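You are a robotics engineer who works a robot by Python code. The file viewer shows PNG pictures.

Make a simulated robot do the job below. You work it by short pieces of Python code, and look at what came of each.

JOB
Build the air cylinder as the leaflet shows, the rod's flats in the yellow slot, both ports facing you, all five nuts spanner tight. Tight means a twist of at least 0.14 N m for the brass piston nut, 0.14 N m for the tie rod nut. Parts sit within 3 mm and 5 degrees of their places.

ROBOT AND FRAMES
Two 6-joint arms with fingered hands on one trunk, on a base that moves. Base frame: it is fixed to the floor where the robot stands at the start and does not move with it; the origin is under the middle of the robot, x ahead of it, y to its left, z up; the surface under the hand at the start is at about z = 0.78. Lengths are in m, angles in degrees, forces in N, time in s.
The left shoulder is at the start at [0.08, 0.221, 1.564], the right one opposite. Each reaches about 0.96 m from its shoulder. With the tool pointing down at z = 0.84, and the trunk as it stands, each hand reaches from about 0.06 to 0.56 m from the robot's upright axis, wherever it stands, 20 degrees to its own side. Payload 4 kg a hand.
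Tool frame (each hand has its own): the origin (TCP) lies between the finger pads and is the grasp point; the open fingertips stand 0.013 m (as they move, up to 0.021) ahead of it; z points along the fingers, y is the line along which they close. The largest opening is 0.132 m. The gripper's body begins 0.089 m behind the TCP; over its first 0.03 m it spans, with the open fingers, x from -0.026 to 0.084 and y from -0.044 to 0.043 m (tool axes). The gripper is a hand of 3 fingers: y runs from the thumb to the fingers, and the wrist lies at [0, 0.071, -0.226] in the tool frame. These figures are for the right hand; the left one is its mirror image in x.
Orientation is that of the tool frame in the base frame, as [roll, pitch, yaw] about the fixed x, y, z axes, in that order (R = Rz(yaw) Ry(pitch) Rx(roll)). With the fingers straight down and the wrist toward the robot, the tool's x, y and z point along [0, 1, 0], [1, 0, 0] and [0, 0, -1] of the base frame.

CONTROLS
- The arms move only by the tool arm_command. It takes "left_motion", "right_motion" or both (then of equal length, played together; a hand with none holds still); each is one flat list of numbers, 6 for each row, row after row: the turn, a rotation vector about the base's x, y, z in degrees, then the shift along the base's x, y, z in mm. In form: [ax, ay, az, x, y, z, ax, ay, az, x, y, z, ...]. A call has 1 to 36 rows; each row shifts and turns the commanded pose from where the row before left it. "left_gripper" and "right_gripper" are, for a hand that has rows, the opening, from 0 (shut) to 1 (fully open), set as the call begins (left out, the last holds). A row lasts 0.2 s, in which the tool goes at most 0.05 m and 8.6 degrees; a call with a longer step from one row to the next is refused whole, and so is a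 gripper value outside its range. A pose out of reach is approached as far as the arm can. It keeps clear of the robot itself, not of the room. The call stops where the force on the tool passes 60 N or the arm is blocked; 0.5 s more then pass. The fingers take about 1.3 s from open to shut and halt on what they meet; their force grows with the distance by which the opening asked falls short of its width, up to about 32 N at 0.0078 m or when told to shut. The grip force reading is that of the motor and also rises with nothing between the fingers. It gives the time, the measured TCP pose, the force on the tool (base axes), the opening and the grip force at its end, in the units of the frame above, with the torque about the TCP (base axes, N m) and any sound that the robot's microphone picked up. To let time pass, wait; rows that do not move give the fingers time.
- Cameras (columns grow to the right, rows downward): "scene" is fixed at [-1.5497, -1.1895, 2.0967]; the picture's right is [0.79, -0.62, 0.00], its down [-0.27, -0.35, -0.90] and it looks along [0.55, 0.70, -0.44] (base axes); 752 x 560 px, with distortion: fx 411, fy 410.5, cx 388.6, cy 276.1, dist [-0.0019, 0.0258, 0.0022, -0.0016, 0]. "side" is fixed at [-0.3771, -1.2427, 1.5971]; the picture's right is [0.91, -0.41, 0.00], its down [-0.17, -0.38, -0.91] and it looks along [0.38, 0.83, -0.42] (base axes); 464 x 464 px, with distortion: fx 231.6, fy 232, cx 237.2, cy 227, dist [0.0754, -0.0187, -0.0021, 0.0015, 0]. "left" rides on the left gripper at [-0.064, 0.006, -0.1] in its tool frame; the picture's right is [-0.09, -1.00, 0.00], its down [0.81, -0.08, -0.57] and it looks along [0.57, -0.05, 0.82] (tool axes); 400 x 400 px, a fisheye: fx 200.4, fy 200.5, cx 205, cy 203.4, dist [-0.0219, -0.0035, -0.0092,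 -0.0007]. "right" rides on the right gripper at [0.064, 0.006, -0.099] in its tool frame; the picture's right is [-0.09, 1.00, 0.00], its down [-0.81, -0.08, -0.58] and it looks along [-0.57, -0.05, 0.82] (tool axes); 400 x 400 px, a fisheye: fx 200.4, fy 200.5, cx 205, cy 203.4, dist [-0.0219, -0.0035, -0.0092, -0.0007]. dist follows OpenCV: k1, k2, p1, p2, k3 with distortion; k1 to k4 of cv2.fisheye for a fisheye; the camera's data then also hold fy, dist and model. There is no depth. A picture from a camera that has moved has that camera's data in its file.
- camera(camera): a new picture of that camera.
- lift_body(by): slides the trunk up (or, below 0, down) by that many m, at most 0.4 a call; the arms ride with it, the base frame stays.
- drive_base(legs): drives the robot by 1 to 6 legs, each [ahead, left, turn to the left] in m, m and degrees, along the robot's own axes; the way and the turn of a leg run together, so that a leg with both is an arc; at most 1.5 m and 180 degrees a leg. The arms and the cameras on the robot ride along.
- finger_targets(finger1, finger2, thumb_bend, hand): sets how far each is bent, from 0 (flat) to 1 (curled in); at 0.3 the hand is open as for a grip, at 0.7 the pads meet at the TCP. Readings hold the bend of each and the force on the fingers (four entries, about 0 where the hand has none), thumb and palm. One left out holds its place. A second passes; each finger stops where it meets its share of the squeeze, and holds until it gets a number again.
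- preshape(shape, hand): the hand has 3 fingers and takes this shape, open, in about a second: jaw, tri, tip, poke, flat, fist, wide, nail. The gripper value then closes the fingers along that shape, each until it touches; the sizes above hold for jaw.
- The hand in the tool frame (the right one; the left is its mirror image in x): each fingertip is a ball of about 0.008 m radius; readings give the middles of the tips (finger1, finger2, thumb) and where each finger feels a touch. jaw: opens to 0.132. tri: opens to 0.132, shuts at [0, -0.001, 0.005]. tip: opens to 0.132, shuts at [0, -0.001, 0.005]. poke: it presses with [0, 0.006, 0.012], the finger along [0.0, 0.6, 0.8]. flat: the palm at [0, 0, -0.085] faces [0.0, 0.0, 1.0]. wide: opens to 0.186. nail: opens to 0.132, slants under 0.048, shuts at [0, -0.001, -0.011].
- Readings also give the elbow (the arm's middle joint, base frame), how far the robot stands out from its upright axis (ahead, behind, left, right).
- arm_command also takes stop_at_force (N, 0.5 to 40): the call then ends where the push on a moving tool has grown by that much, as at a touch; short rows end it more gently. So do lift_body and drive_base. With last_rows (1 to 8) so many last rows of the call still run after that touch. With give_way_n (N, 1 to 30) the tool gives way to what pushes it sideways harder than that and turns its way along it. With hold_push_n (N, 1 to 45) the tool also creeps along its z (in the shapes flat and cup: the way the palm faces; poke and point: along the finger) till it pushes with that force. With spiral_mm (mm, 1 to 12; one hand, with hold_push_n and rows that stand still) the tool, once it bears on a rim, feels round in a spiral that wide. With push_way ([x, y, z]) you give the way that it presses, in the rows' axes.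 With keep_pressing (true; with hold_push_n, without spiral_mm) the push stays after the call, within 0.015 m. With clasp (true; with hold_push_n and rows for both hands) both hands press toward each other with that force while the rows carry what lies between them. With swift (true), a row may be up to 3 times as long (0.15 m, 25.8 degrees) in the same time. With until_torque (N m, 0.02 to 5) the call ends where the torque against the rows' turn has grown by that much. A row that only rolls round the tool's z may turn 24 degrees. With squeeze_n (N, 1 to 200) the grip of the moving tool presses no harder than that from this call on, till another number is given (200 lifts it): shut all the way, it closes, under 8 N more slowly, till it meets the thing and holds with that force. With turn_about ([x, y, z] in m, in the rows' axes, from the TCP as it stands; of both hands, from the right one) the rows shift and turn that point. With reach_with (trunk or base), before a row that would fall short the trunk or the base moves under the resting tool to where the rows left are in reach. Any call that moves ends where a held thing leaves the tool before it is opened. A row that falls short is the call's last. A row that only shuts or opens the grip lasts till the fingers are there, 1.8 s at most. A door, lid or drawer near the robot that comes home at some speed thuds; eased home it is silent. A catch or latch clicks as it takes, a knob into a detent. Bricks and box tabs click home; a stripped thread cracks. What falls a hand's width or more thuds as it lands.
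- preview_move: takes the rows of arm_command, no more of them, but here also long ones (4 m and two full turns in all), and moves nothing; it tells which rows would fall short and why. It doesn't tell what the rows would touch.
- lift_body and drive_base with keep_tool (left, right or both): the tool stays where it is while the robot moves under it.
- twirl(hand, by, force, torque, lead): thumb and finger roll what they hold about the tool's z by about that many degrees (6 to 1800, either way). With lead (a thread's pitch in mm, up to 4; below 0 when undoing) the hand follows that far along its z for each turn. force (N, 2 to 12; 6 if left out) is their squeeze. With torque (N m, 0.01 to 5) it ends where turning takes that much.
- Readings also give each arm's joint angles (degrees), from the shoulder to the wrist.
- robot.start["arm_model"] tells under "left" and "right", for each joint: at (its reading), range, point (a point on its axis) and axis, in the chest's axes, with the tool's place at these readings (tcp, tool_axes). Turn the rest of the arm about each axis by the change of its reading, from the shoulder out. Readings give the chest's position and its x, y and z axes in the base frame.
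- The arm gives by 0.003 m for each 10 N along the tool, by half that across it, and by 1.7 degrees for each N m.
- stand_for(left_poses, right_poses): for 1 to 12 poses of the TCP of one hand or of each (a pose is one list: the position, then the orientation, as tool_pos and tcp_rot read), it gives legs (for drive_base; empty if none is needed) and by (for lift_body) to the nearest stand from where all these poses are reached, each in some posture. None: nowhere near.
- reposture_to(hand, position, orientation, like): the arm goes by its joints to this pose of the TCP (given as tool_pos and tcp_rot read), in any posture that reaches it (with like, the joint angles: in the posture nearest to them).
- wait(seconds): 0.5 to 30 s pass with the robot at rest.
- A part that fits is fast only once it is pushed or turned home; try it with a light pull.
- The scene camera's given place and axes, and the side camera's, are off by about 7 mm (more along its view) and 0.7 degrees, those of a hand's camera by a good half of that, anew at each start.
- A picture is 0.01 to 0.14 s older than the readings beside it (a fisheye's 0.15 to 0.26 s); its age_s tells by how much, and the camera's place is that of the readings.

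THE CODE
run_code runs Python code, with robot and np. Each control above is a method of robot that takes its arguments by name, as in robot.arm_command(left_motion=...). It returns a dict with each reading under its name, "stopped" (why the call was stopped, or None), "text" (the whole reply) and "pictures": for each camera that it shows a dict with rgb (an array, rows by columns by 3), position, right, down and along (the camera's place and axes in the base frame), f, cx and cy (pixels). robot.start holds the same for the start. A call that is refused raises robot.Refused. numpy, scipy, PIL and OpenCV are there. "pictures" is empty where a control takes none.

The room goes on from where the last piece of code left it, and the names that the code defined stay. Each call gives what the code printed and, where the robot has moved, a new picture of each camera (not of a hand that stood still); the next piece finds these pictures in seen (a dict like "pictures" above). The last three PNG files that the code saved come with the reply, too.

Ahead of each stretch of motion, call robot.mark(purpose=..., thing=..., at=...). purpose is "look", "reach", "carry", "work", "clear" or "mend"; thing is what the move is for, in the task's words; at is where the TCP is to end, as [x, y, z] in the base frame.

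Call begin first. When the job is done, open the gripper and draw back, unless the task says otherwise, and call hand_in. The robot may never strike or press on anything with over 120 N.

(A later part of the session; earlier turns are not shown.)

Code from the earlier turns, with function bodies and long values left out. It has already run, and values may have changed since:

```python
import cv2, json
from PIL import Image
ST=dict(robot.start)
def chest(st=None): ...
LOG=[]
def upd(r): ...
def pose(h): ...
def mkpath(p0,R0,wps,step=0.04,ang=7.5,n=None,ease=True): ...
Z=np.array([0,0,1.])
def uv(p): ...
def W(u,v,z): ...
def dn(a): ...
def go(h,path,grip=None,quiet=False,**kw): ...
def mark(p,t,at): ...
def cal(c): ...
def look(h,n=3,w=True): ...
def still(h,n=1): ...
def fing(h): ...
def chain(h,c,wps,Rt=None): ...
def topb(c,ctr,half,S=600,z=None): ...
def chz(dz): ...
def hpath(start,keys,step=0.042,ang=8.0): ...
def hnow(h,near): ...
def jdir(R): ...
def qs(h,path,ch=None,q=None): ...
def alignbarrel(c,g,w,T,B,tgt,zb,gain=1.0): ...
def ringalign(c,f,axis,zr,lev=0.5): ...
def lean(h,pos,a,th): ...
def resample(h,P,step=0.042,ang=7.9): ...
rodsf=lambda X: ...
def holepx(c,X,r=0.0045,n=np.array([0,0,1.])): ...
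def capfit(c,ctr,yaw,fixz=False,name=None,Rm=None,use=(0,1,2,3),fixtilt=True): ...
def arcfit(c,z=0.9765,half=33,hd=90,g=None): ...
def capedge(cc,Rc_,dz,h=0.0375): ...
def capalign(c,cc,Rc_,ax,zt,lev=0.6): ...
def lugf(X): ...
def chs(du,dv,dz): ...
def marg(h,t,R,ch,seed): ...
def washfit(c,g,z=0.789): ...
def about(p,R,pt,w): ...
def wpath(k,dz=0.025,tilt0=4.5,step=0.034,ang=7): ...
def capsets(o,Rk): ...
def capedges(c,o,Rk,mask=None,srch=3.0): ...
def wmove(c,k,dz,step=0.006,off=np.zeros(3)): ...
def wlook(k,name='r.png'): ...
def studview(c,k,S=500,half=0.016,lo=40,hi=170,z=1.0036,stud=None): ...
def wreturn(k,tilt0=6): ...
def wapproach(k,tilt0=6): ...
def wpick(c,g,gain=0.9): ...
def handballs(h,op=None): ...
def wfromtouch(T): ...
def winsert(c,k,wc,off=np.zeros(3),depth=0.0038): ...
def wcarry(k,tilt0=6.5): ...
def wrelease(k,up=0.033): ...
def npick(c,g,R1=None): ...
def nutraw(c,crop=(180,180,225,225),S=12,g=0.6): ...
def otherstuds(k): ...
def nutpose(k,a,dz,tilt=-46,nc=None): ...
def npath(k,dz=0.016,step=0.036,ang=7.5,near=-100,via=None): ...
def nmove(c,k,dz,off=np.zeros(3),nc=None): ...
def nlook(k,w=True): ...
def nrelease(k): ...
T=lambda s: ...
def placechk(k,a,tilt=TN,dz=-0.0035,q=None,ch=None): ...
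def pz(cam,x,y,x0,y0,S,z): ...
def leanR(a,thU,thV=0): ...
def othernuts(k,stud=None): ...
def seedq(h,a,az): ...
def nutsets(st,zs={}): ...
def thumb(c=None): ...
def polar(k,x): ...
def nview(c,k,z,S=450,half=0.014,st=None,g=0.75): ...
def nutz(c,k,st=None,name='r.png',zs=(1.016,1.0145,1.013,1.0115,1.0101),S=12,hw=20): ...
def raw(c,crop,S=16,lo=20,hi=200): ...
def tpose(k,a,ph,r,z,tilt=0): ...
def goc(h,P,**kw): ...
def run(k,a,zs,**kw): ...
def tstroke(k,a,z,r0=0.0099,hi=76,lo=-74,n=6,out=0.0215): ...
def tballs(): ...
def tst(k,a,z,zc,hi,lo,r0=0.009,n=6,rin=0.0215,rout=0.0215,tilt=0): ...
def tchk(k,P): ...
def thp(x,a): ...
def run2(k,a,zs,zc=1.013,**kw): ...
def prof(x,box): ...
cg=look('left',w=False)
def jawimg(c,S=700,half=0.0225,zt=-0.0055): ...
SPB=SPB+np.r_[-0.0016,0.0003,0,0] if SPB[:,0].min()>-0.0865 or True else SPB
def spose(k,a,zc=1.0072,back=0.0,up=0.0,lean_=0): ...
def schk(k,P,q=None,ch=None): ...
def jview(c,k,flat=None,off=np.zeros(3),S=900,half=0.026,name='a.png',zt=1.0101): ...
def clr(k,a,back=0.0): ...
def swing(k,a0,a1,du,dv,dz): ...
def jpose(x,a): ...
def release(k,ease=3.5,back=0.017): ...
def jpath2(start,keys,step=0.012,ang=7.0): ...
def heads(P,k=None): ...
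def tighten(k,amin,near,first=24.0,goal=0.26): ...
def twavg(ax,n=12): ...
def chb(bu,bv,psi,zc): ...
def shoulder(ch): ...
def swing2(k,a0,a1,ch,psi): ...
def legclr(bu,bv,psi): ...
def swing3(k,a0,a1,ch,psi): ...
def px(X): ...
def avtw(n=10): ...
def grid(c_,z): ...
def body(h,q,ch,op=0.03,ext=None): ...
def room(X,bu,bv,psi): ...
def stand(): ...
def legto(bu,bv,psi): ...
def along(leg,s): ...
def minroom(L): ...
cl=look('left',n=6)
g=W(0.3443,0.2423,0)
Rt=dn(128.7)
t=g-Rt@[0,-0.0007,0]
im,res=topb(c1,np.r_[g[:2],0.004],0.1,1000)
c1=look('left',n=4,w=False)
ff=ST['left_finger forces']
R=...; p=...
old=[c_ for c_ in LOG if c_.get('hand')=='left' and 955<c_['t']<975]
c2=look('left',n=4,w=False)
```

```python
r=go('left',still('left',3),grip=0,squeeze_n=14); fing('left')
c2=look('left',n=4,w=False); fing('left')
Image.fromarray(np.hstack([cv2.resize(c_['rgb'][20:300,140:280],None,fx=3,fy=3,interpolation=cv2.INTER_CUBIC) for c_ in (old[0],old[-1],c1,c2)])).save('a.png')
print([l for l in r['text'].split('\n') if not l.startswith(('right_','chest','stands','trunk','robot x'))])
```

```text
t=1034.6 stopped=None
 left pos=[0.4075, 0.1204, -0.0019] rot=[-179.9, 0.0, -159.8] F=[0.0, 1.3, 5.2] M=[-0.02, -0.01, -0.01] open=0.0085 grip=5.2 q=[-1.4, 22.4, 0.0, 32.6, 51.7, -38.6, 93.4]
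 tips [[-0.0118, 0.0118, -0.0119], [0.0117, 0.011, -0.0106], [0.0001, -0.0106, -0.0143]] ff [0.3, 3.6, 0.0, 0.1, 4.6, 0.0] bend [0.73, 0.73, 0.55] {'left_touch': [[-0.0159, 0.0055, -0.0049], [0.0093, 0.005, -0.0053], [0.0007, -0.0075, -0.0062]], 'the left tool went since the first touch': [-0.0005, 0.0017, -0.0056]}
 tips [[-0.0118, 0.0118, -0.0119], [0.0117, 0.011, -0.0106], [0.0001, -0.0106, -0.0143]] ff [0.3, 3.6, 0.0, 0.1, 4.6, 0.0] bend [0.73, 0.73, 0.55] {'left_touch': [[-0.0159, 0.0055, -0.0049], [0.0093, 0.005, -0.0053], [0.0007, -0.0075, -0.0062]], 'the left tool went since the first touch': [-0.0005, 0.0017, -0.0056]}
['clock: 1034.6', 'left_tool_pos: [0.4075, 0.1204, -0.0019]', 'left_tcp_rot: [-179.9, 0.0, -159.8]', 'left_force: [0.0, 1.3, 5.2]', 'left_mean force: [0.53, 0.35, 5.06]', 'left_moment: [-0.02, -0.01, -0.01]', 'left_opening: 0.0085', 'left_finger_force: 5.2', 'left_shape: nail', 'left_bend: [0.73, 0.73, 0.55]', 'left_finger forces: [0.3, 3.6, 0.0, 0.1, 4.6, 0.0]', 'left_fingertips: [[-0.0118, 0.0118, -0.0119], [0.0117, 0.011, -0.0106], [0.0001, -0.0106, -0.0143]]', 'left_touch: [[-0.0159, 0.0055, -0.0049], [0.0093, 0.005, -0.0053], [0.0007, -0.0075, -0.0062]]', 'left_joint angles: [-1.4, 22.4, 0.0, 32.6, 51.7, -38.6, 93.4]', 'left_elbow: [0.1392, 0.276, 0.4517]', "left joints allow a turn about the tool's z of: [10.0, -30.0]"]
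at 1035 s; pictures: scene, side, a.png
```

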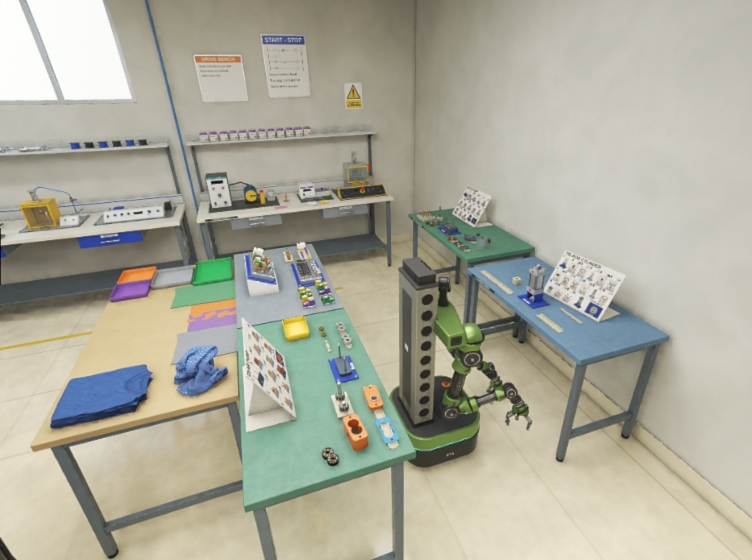

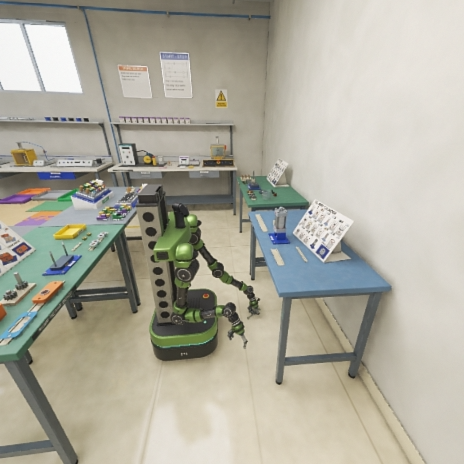

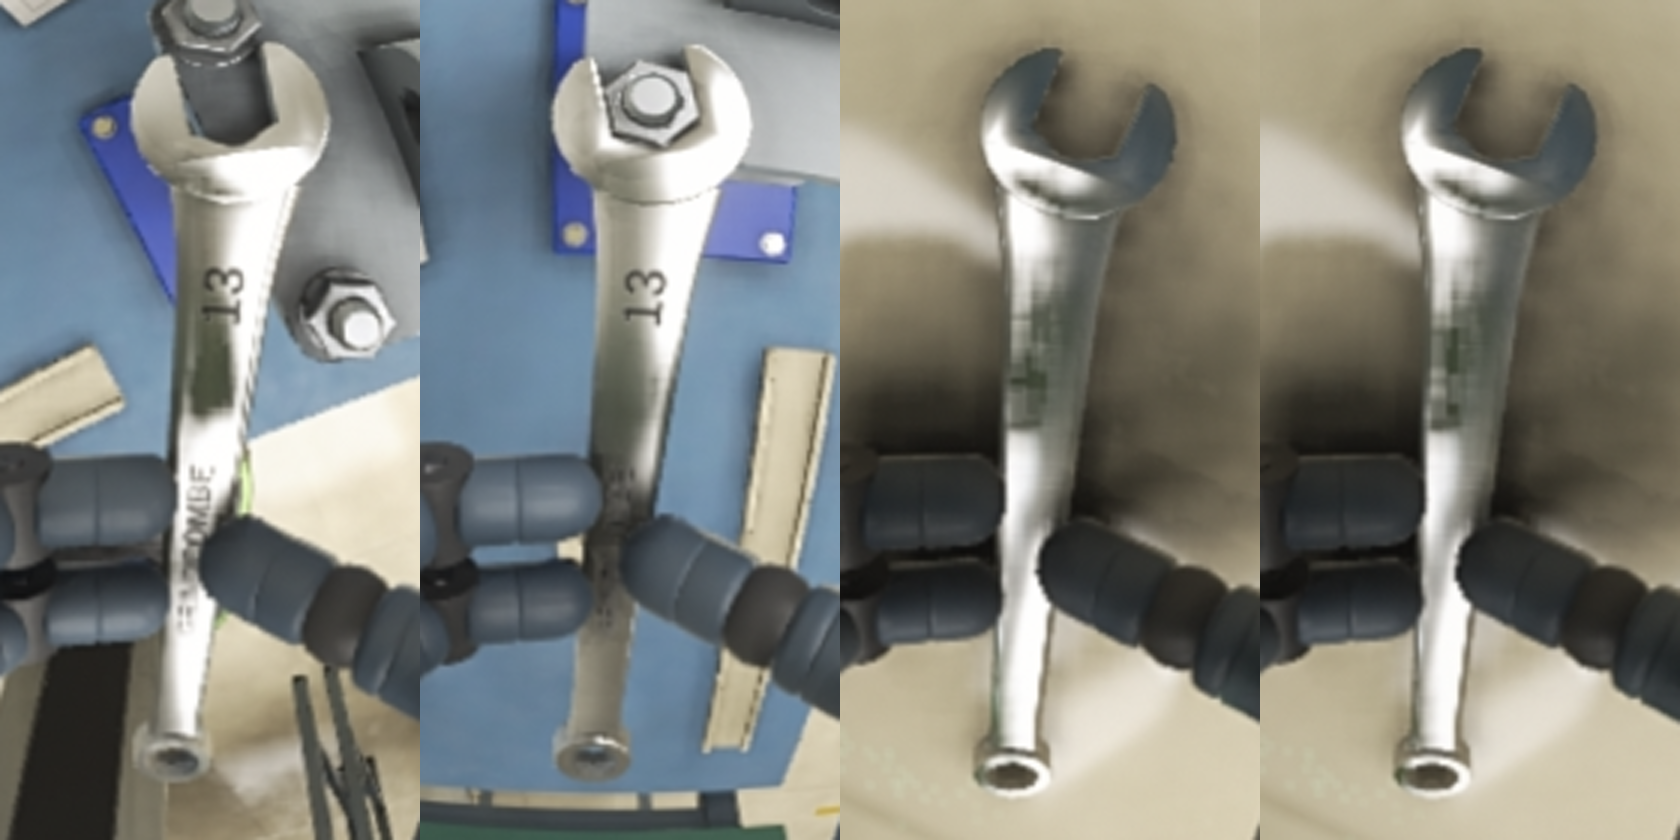

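```python
p,R=pose('left'); mark('mend','spanner off the floor',p+0.006*Z)
r=go('left',mkpath(p,R,[(p+0.002*Z,R,0.0005),(p+0.005*Z,R,0.001)])); fing('left')
c3=look('left',n=4); fing('left')
Image.fromarray(np.hstack([cv2.resize(c_['rgb'][20:300,140:280],None,fx=3,fy=3,interpolation=cv2.INTER_CUBIC) for c_ in (old[0],old[-1],c2,c3)])).save('a.png')
```

```text
t=1036.5 stopped=None
 left pos=[0.4067, 0.119, 0.0023] rot=[180.0, -0.2, -159.8] F=[-0.1, 0.1, -0.6] M=[0.0, 0.0, -0.01] open=0.0054 grip=14.0 q=[-1.4, 21.4, 0.0, 34.9, 50.3, -39.5, 95.2]
 tips [[-0.0117, 0.011, -0.0114], [0.0119, 0.0106, -0.0103], [0.0006, -0.0107, -0.0133]] ff [3.9, 5.7, 0.0, 0.0, 10.0, 0.0] bend [0.73, 0.73, 0.56] {'left_touch': [[-0.0157, 0.0056, -0.0042], [0.0096, 0.0053, -0.0031], [-0.0005, -0.0086, -0.0037]], 'the left tool went since the first touch': [-0.0005, 0.0017, -0.0056]}
 tips [[-0.0117, 0.011, -0.0114], [0.0119, 0.0106, -0.0103], [0.0006, -0.0107, -0.0133]] ff [4.1, 6.1, 0.0, 0.0, 10.5, 0.0] bend [0.73, 0.73, 0.56] {'left_touch': [[-0.0161, 0.0056, -0.0035], [0.0094, 0.0049, -0.0032], [-0.0005, -0.0084, -0.0034]], 'the left tool went since the first touch': [-0.0005, 0.0017, -0.0056]}
at 1037 s; pictures: scene, left, side, a.png
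```

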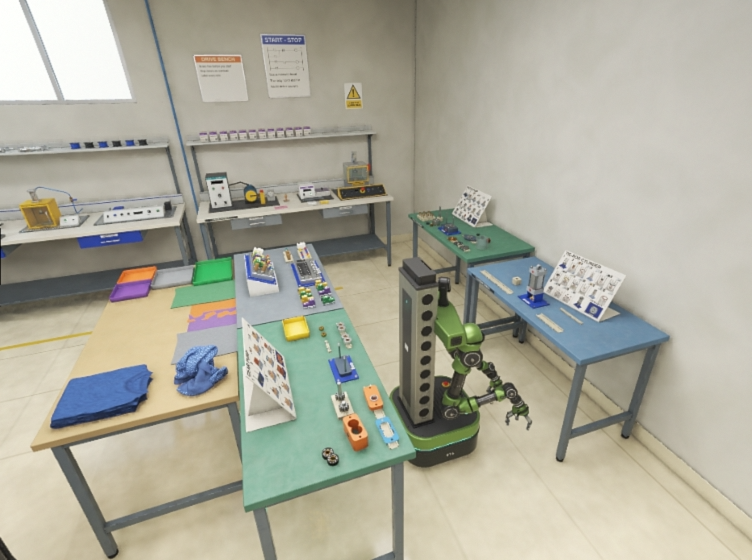

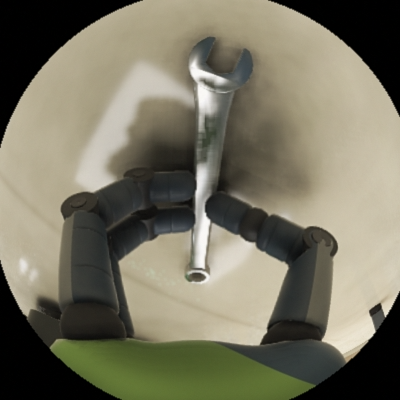

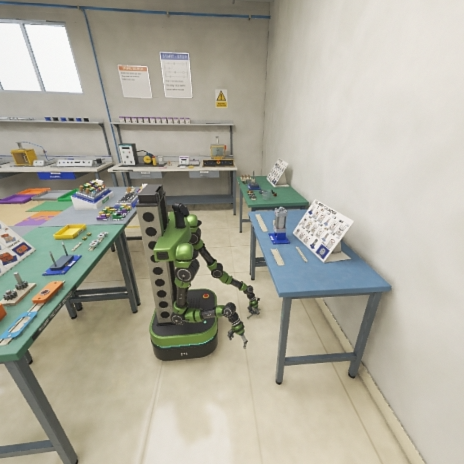

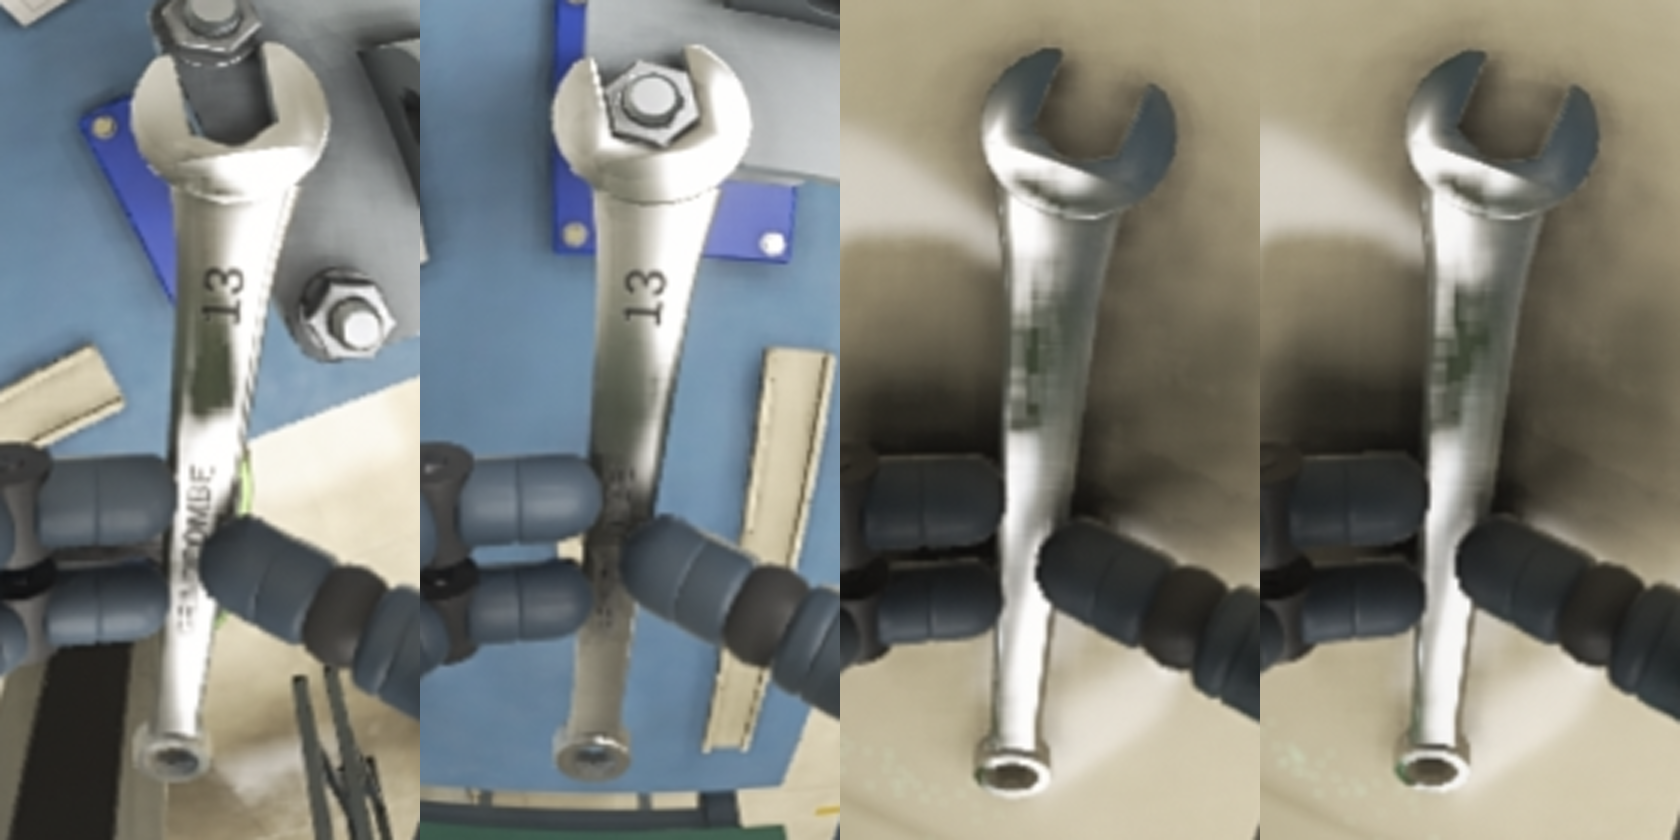

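```python
p,R=pose('left'); pre=W(0.205,0.235,0.205)
P=mkpath(p,R,[(p+0.016*Z,R,0.008)])
P+=hpath((P[-1][0],hnow('left',128)),[(0.75*p+0.25*pre+0.025*Z,125),(pre,110)],step=0.028)
Q=qs('left',P); print(len(P),np.round(Q[-1]),minroom([room(body('left',q[:7],chest(),0.006,SPB),*stand()) for q in Q]))
up=minroom([room(body('left',Q[-1][:7],chb(*stand(),z),0.006,SPB),*stand()) for z in np.linspace(0.784,1.584,41)]); print(up)
if up['bench']>0.04:
    mark('mend','spanner up from the floor',pre)
    r=go('left',P); fing('left')
    c4=look('left',n=3)
    im,res,ct=jawimg(c4); im0,_,_=jawimg(old[0] if 'toolb' in old[0] else dict(cal(old[0]),raw=old[0],toolb=old[0]['tool'])); Image.fromarray(np.hstack([im0,im])).save('a.png'); print(res,ct)
```

```text
11 [ -2.  -9.   0. 109.  37. -84. 113.   0.] {'bench': 0.25, 'legs': 0.366, 'behind': 0.403, 'base': 0.028, 'column': 0.085, 'cyl': 0.393}
{'bench': 0.058, 'legs': 0.412, 'behind': 0.405, 'base': 0.033, 'column': 0.085, 'cyl': 0.172}
t=1039.8 stopped=None
 left pos=[0.269, 0.1575, 0.2045] rot=[179.6, 0.2, -178.8] F=[-0.1, 1.3, -0.5] M=[0.01, 0.01, -0.04] open=0.0054 grip=14.0 q=[-1.8, -10.3, 0.0, 110.5, 36.5, -84.1, 113.3]
 tips [[-0.0117, 0.011, -0.0114], [0.0119, 0.0106, -0.0103], [0.0006, -0.0107, -0.0133]] ff [4.4, 6.6, 0.0, 0.0, 11.0, 0.0] bend [0.73, 0.73, 0.56] {'left_touch': [[-0.0157, 0.0051, -0.0043], [0.0078, 0.004, -0.0029], [-0.0018, -0.0084, -0.0034]], 'the left tool went since the first touch': [-0.0005, 0.0017, -0.0056]}
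6.428571428571429e-05 [-0.083   0.     -0.0055]
at 1040 s; pictures: scene, left, side, a.png
```

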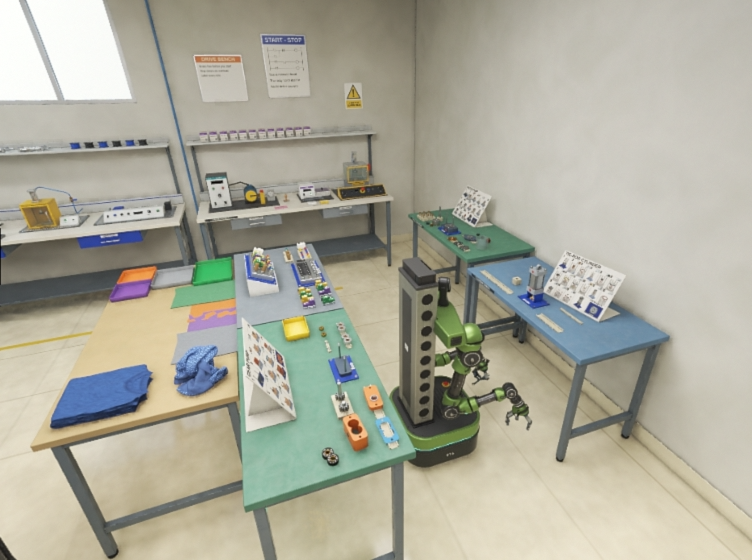

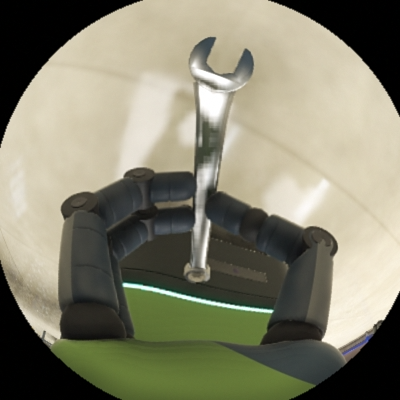

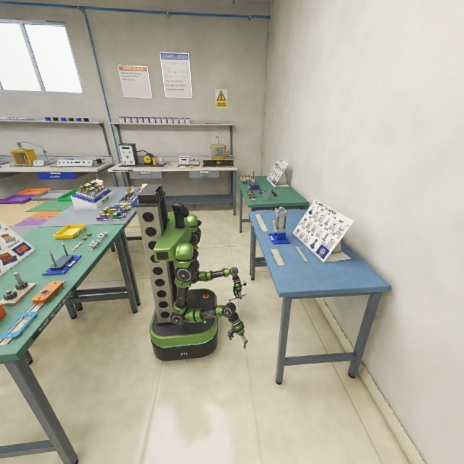

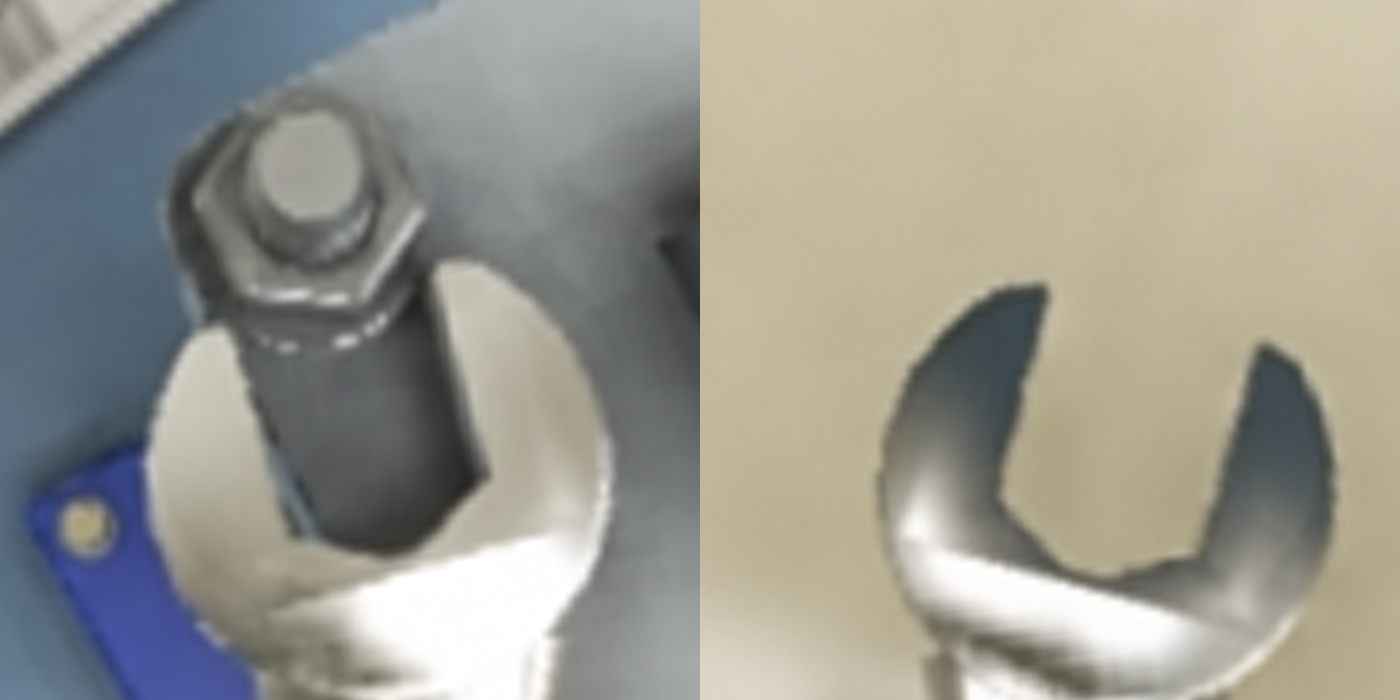

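```python
JAW=np.array([-0.0755,-0.0043,-0.0032]); JA=-13.8
SPB=SPB.copy(); SPB[:,0]+=0.0034; SPB[:,1]=np.interp(SPB[:,0],[-0.078,0,0.075],[-0.003,-0.0008,0.001])
ch=chb(*stand(),1.584); q=np.array(ST['left_joint angles']); AE=20.5+13.8+60
for a in (AE,80,65,55):
    t,Rr=spose('NR',a); m,q=marg('left',t,Rr,ch,q); print(a,m,np.round(q),heads([(t,Rr)],'NR'))
mark('mend','spanner up from the floor',pose('left')[0]+0.8*Z)
r=upd(robot.lift_body(by=0.4)); print(r['stopped'],ST['left_opening'],ST['left_finger forces'])
if not r['stopped']:
    r=upd(robot.lift_body(by=0.4)); print(r['stopped'],ST['left_opening'],ST['left_finger forces'])
if not r['stopped']:
    p,R=pose('left'); t,Rr=spose('NR',AE,back=0.028,up=0.0015); jw=t+Rr@JAW
    P2=jpath2((p+R@JAW,hnow('left',110)),[(jw-0.035*jdir(Rr)+0.002*Z,AE+2),(jw,AE)],step=0.025); print(heads(P2)); schk('NR',P2)
    mark('reach','near-right tie rod nut with the spanner',t)
    r=go('left',P2); fing('left')
    c=look('left',n=4); jview(c,'NR',S=750,half=0.03)
```

```text
94.3 32 [ -7.  26.   0.  65.  39. -83. 100.] [10.0]
80 24 [ -5.  29.   0.  59.  40. -91.  86.] [9.7]
65 16 [ -4.  34.   0.  50.  38. -99.  71.] [9.3]
55 13 [  -3.   39.    0.   42.   34. -102.   60.] [9.1]
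None 0.0054 [4.4, 6.7, 0.1, 0.0, 11.0, 0.0]
None 0.0054 [4.6, 7.1, 0.0, 0.0, 11.6, 0.1]
[170.1, 152.8, 135.0, 116.4, 97.9, 76.9, 55.3, 33.7, 12.4]
left 9 rows; ikerr 0.0 jump 6 margin 29 [ -8  21   0  73  39 -85 102] {'lug': (0.028, 8)}
   other nuts 34.4 cap 4.0
t=1054.1 stopped=None
 left pos=[0.412, 0.0388, 1.0071] rot=[-179.7, 0.4, 165.6] F=[-0.4, -0.3, -0.8] M=[0.0, -0.05, -0.03] open=0.0048 grip=13.6 q=[-7.9, 19.8, 0.0, 74.9, 39.3, -85.3, 102.1]
 tips [[-0.0117, 0.011, -0.0114], [0.0119, 0.0106, -0.0103], [0.0006, -0.0107, -0.0133]] ff [3.9, 7.2, 0.0, 0.0, 11.4, 0.1] bend [0.73, 0.73, 0.57] {'left_touch': [[-0.016, 0.0061, -0.0042], [0.0079, 0.0051, -0.0023], [-0.0015, -0.0075, -0.0029]], 'the left tool went since the first touch': [-0.0005, 0.0017, -0.0056]}
nut from jaw: along 28.1, across 1.5, jaw z 1.0110, heading -9.6
at 1055 s; pictures: scene, right, left, side, a.png
```

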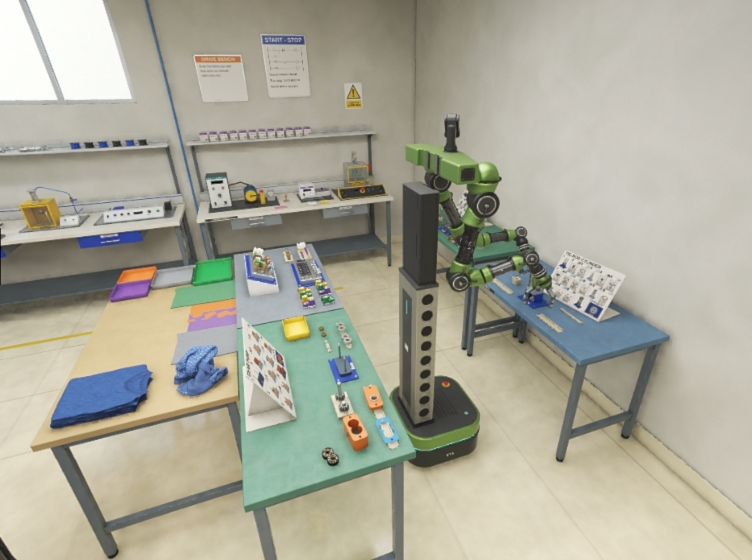

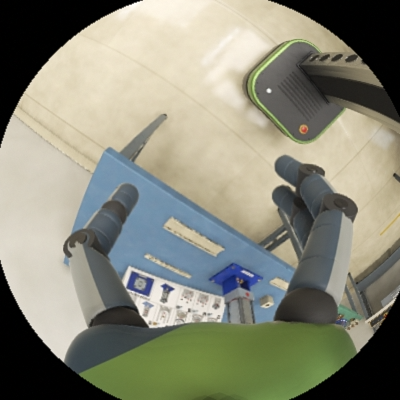

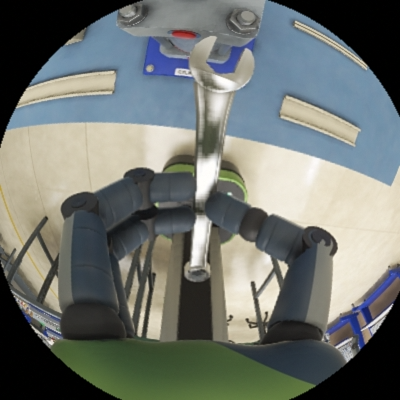

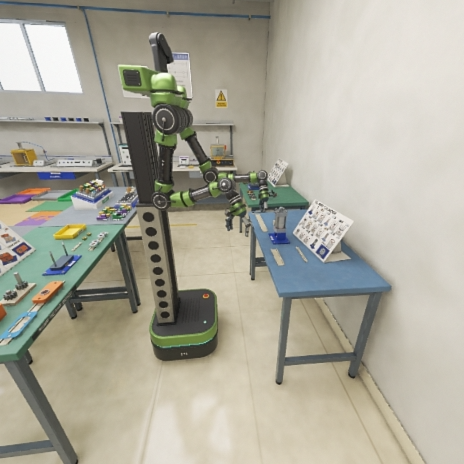

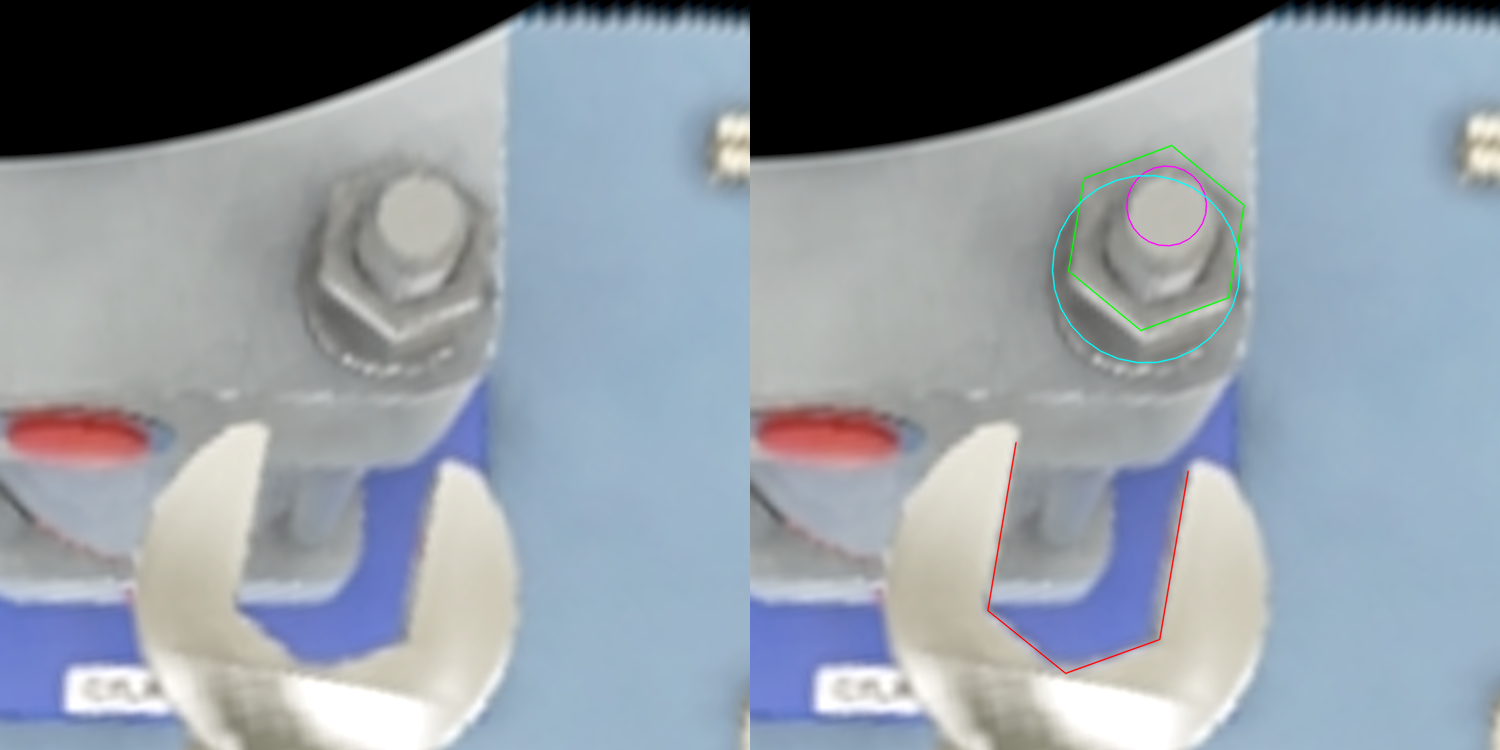

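```python
LL=[c_ for c_ in LOG if c_.get('hand')=='left' and c_['t']>800]
print([(c_['t'],round(float(np.linalg.norm(c_['tips'][2]-0.5*(c_['tips'][0]+c_['tips'][1])))*1000,1)) for c_ in LL])
k0=[i for i,c_ in enumerate(LL) if c_ is cg['raw']][0]; print(LL[k0]['t'])
sel=[LL[k0+1],old[0],old[2],c3['raw'],c4['raw'],c['raw']]
def crop(c_):
    im=cv2.resize(c_['rgb'][160:295,170:240],None,fx=8,fy=8,interpolation=cv2.INTER_CUBIC); im=(np.clip(im/240.,0,1)**0.7*255).astype(np.uint8); cv2.putText(im,str(c_['t']),(5,30),0,1,(255,0,0),2); return im
Image.fromarray(np.hstack([crop(x) for x in sel[:3]])).save('a.png'); Image.fromarray(np.hstack([crop(x) for x in sel[3:]])).save('b.png')
for x in sel: print(x['t'],np.round(x['tips']*1000,1).tolist())
```

```text
[(823.9, 29.8), (843.9, 29.8), (850.9, 29.8), (854.0, 29.8), (854.5, 29.8), (858.4, 42.4), (863.4, 21.1), (865.5, 20.9), (873.1, 20.9), (875.1, 20.9), (877.4, 20.9), (888.0, 20.9), (906.2, 20.8), (910.8, 20.9), (913.7, 20.9), (922.8, 20.9), (940.5, 20.9), (943.2, 20.9), (946.2, 20.9), (955.0, 20.2), (960.5, 20.2), (963.0, 20.2), (972.1, 20.2), (985.7, 6.1), (1011.6, 46.8), (1022.9, 46.8), (1025.1, 46.8), (1029.8, 46.8), (1032.0, 22.2), (1032.5, 22.2), (1034.0, 22.2), (1034.6, 22.2), (1037.0, 21.6), (1040.3, 21.6), (1054.6, 21.6)]
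863.4
865.5 [[-11.7, 10.1, -11.5], [12.8, 10.1, -10.6], [0.0, -10.7, -13.2]]
960.5 [[-12.3, 10.0, -11.2], [12.2, 8.8, -11.1], [0.0, -10.7, -13.2]]
972.1 [[-12.3, 10.0, -11.2], [12.2, 8.8, -11.1], [0.0, -10.7, -13.2]]
1037.0 [[-11.7, 11.0, -11.4], [11.9, 10.6, -10.3], [0.6, -10.7, -13.3]]
1040.3 [[-11.7, 11.0, -11.4], [11.9, 10.6, -10.3], [0.6, -10.7, -13.3]]
1054.6 [[-11.7, 11.0, -11.4], [11.9, 10.6, -10.3], [0.6, -10.7, -13.3]]
at 1055 s; pictures: a.png, b.png
```

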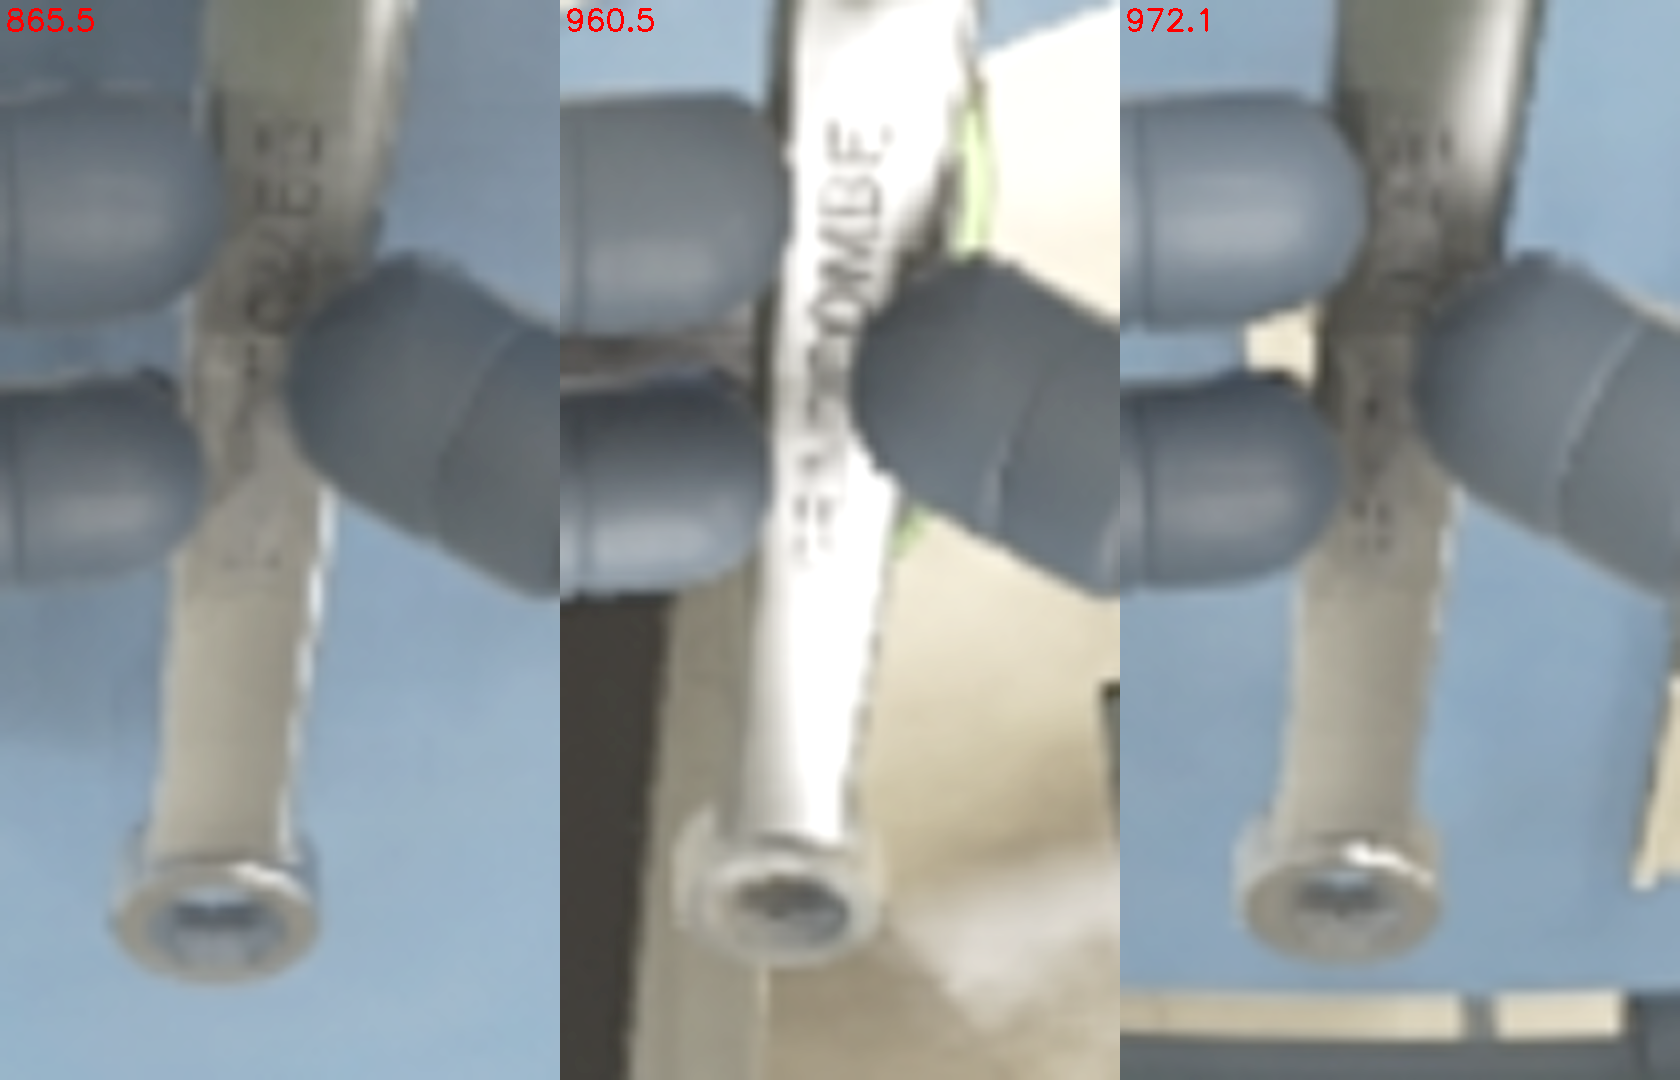

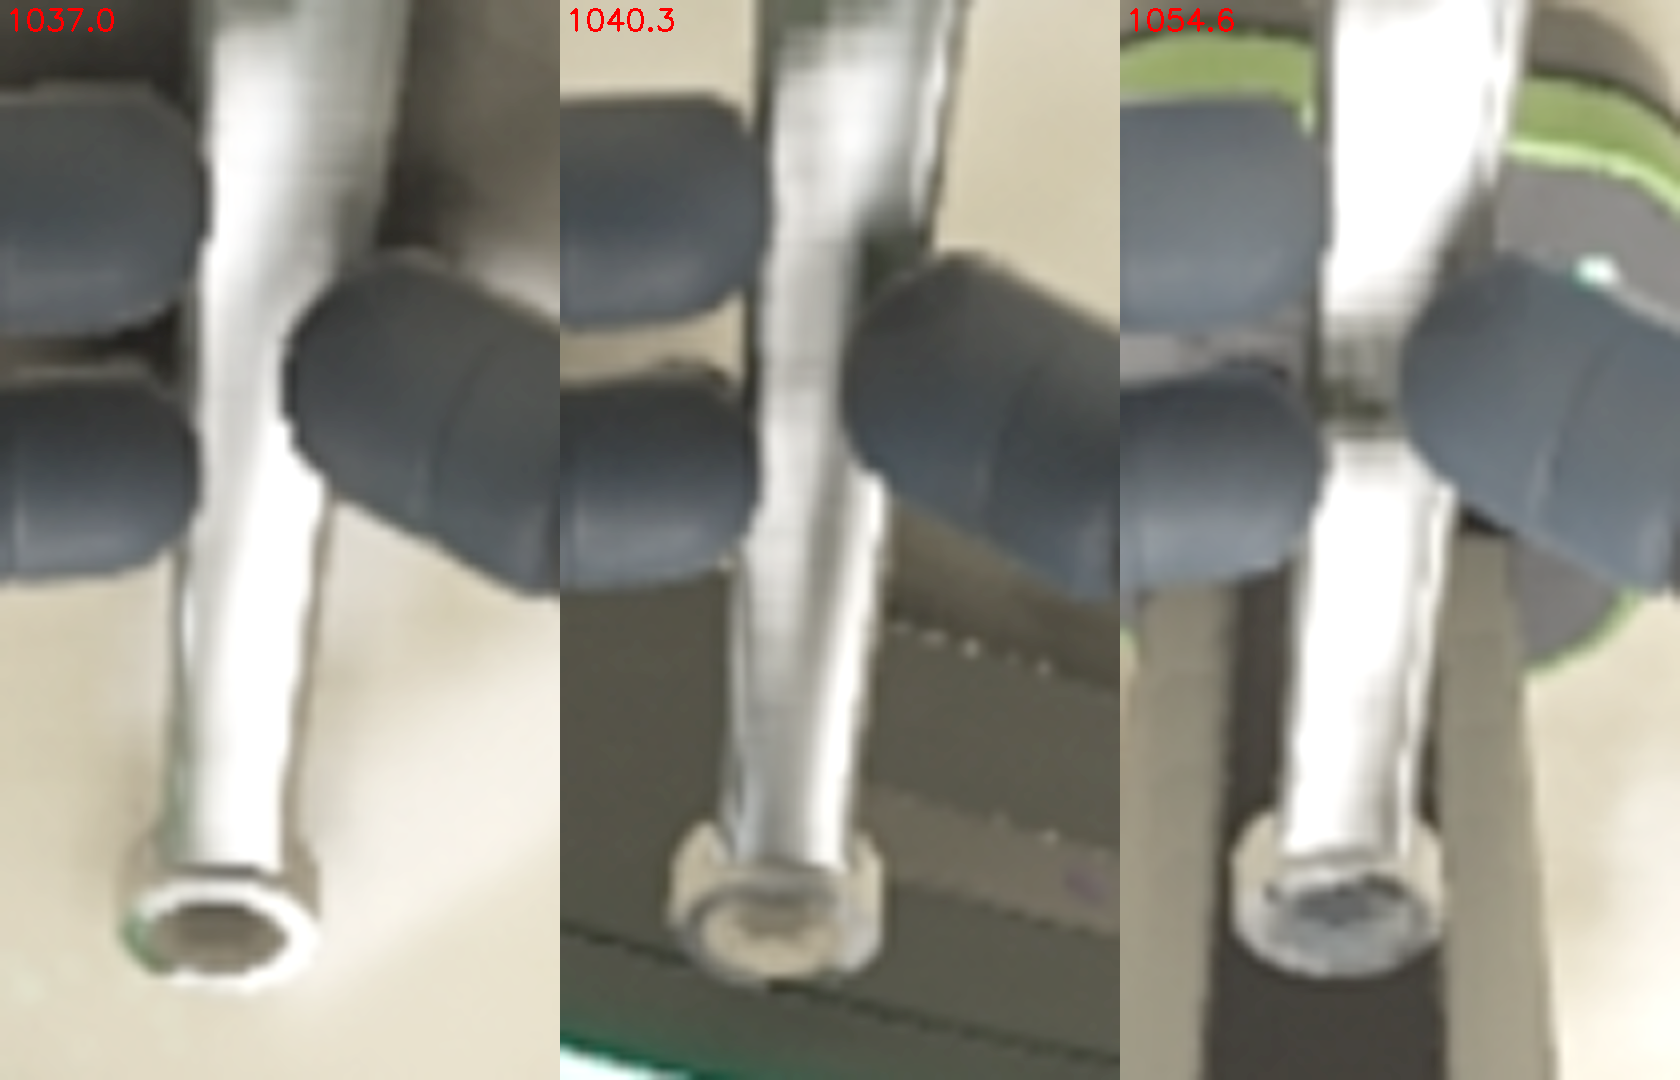

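```python
ser=[x for x in LL if 865<=x['t']<975]+[x for x in LL if x['t']>1036]
def crop2(c_,y0,y1,x0,x1,s=8):
    im=cv2.resize(c_['rgb'][y0:y1,x0:x1],None,fx=s,fy=s,interpolation=cv2.INTER_CUBIC); im=(np.clip(im/240.,0,1)**0.7*255).astype(np.uint8); cv2.putText(im,str(c_['t']),(5,20),0,0.6,(255,0,0),2)
    for y in range(0,im.shape[0],40): im[y,::4]=(255,0,0)
    return im
A_=[crop2(x,255,290,180,215) for x in ser]; A_+= [np.zeros_like(A_[0])]*(21-len(A_))
Image.fromarray(np.vstack([np.hstack(A_[i:i+7]) for i in (0,7,14)])).save('a.png')
A_=[crop2(x,30,100,180,260,3) for x in ser]; A_+= [np.zeros_like(A_[0])]*(21-len(A_))
Image.fromarray(np.vstack([np.hstack(A_[i:i+7]) for i in (0,7,14)])).save('b.png')
```

```text
at 1055 s; pictures: a.png, b.png
```

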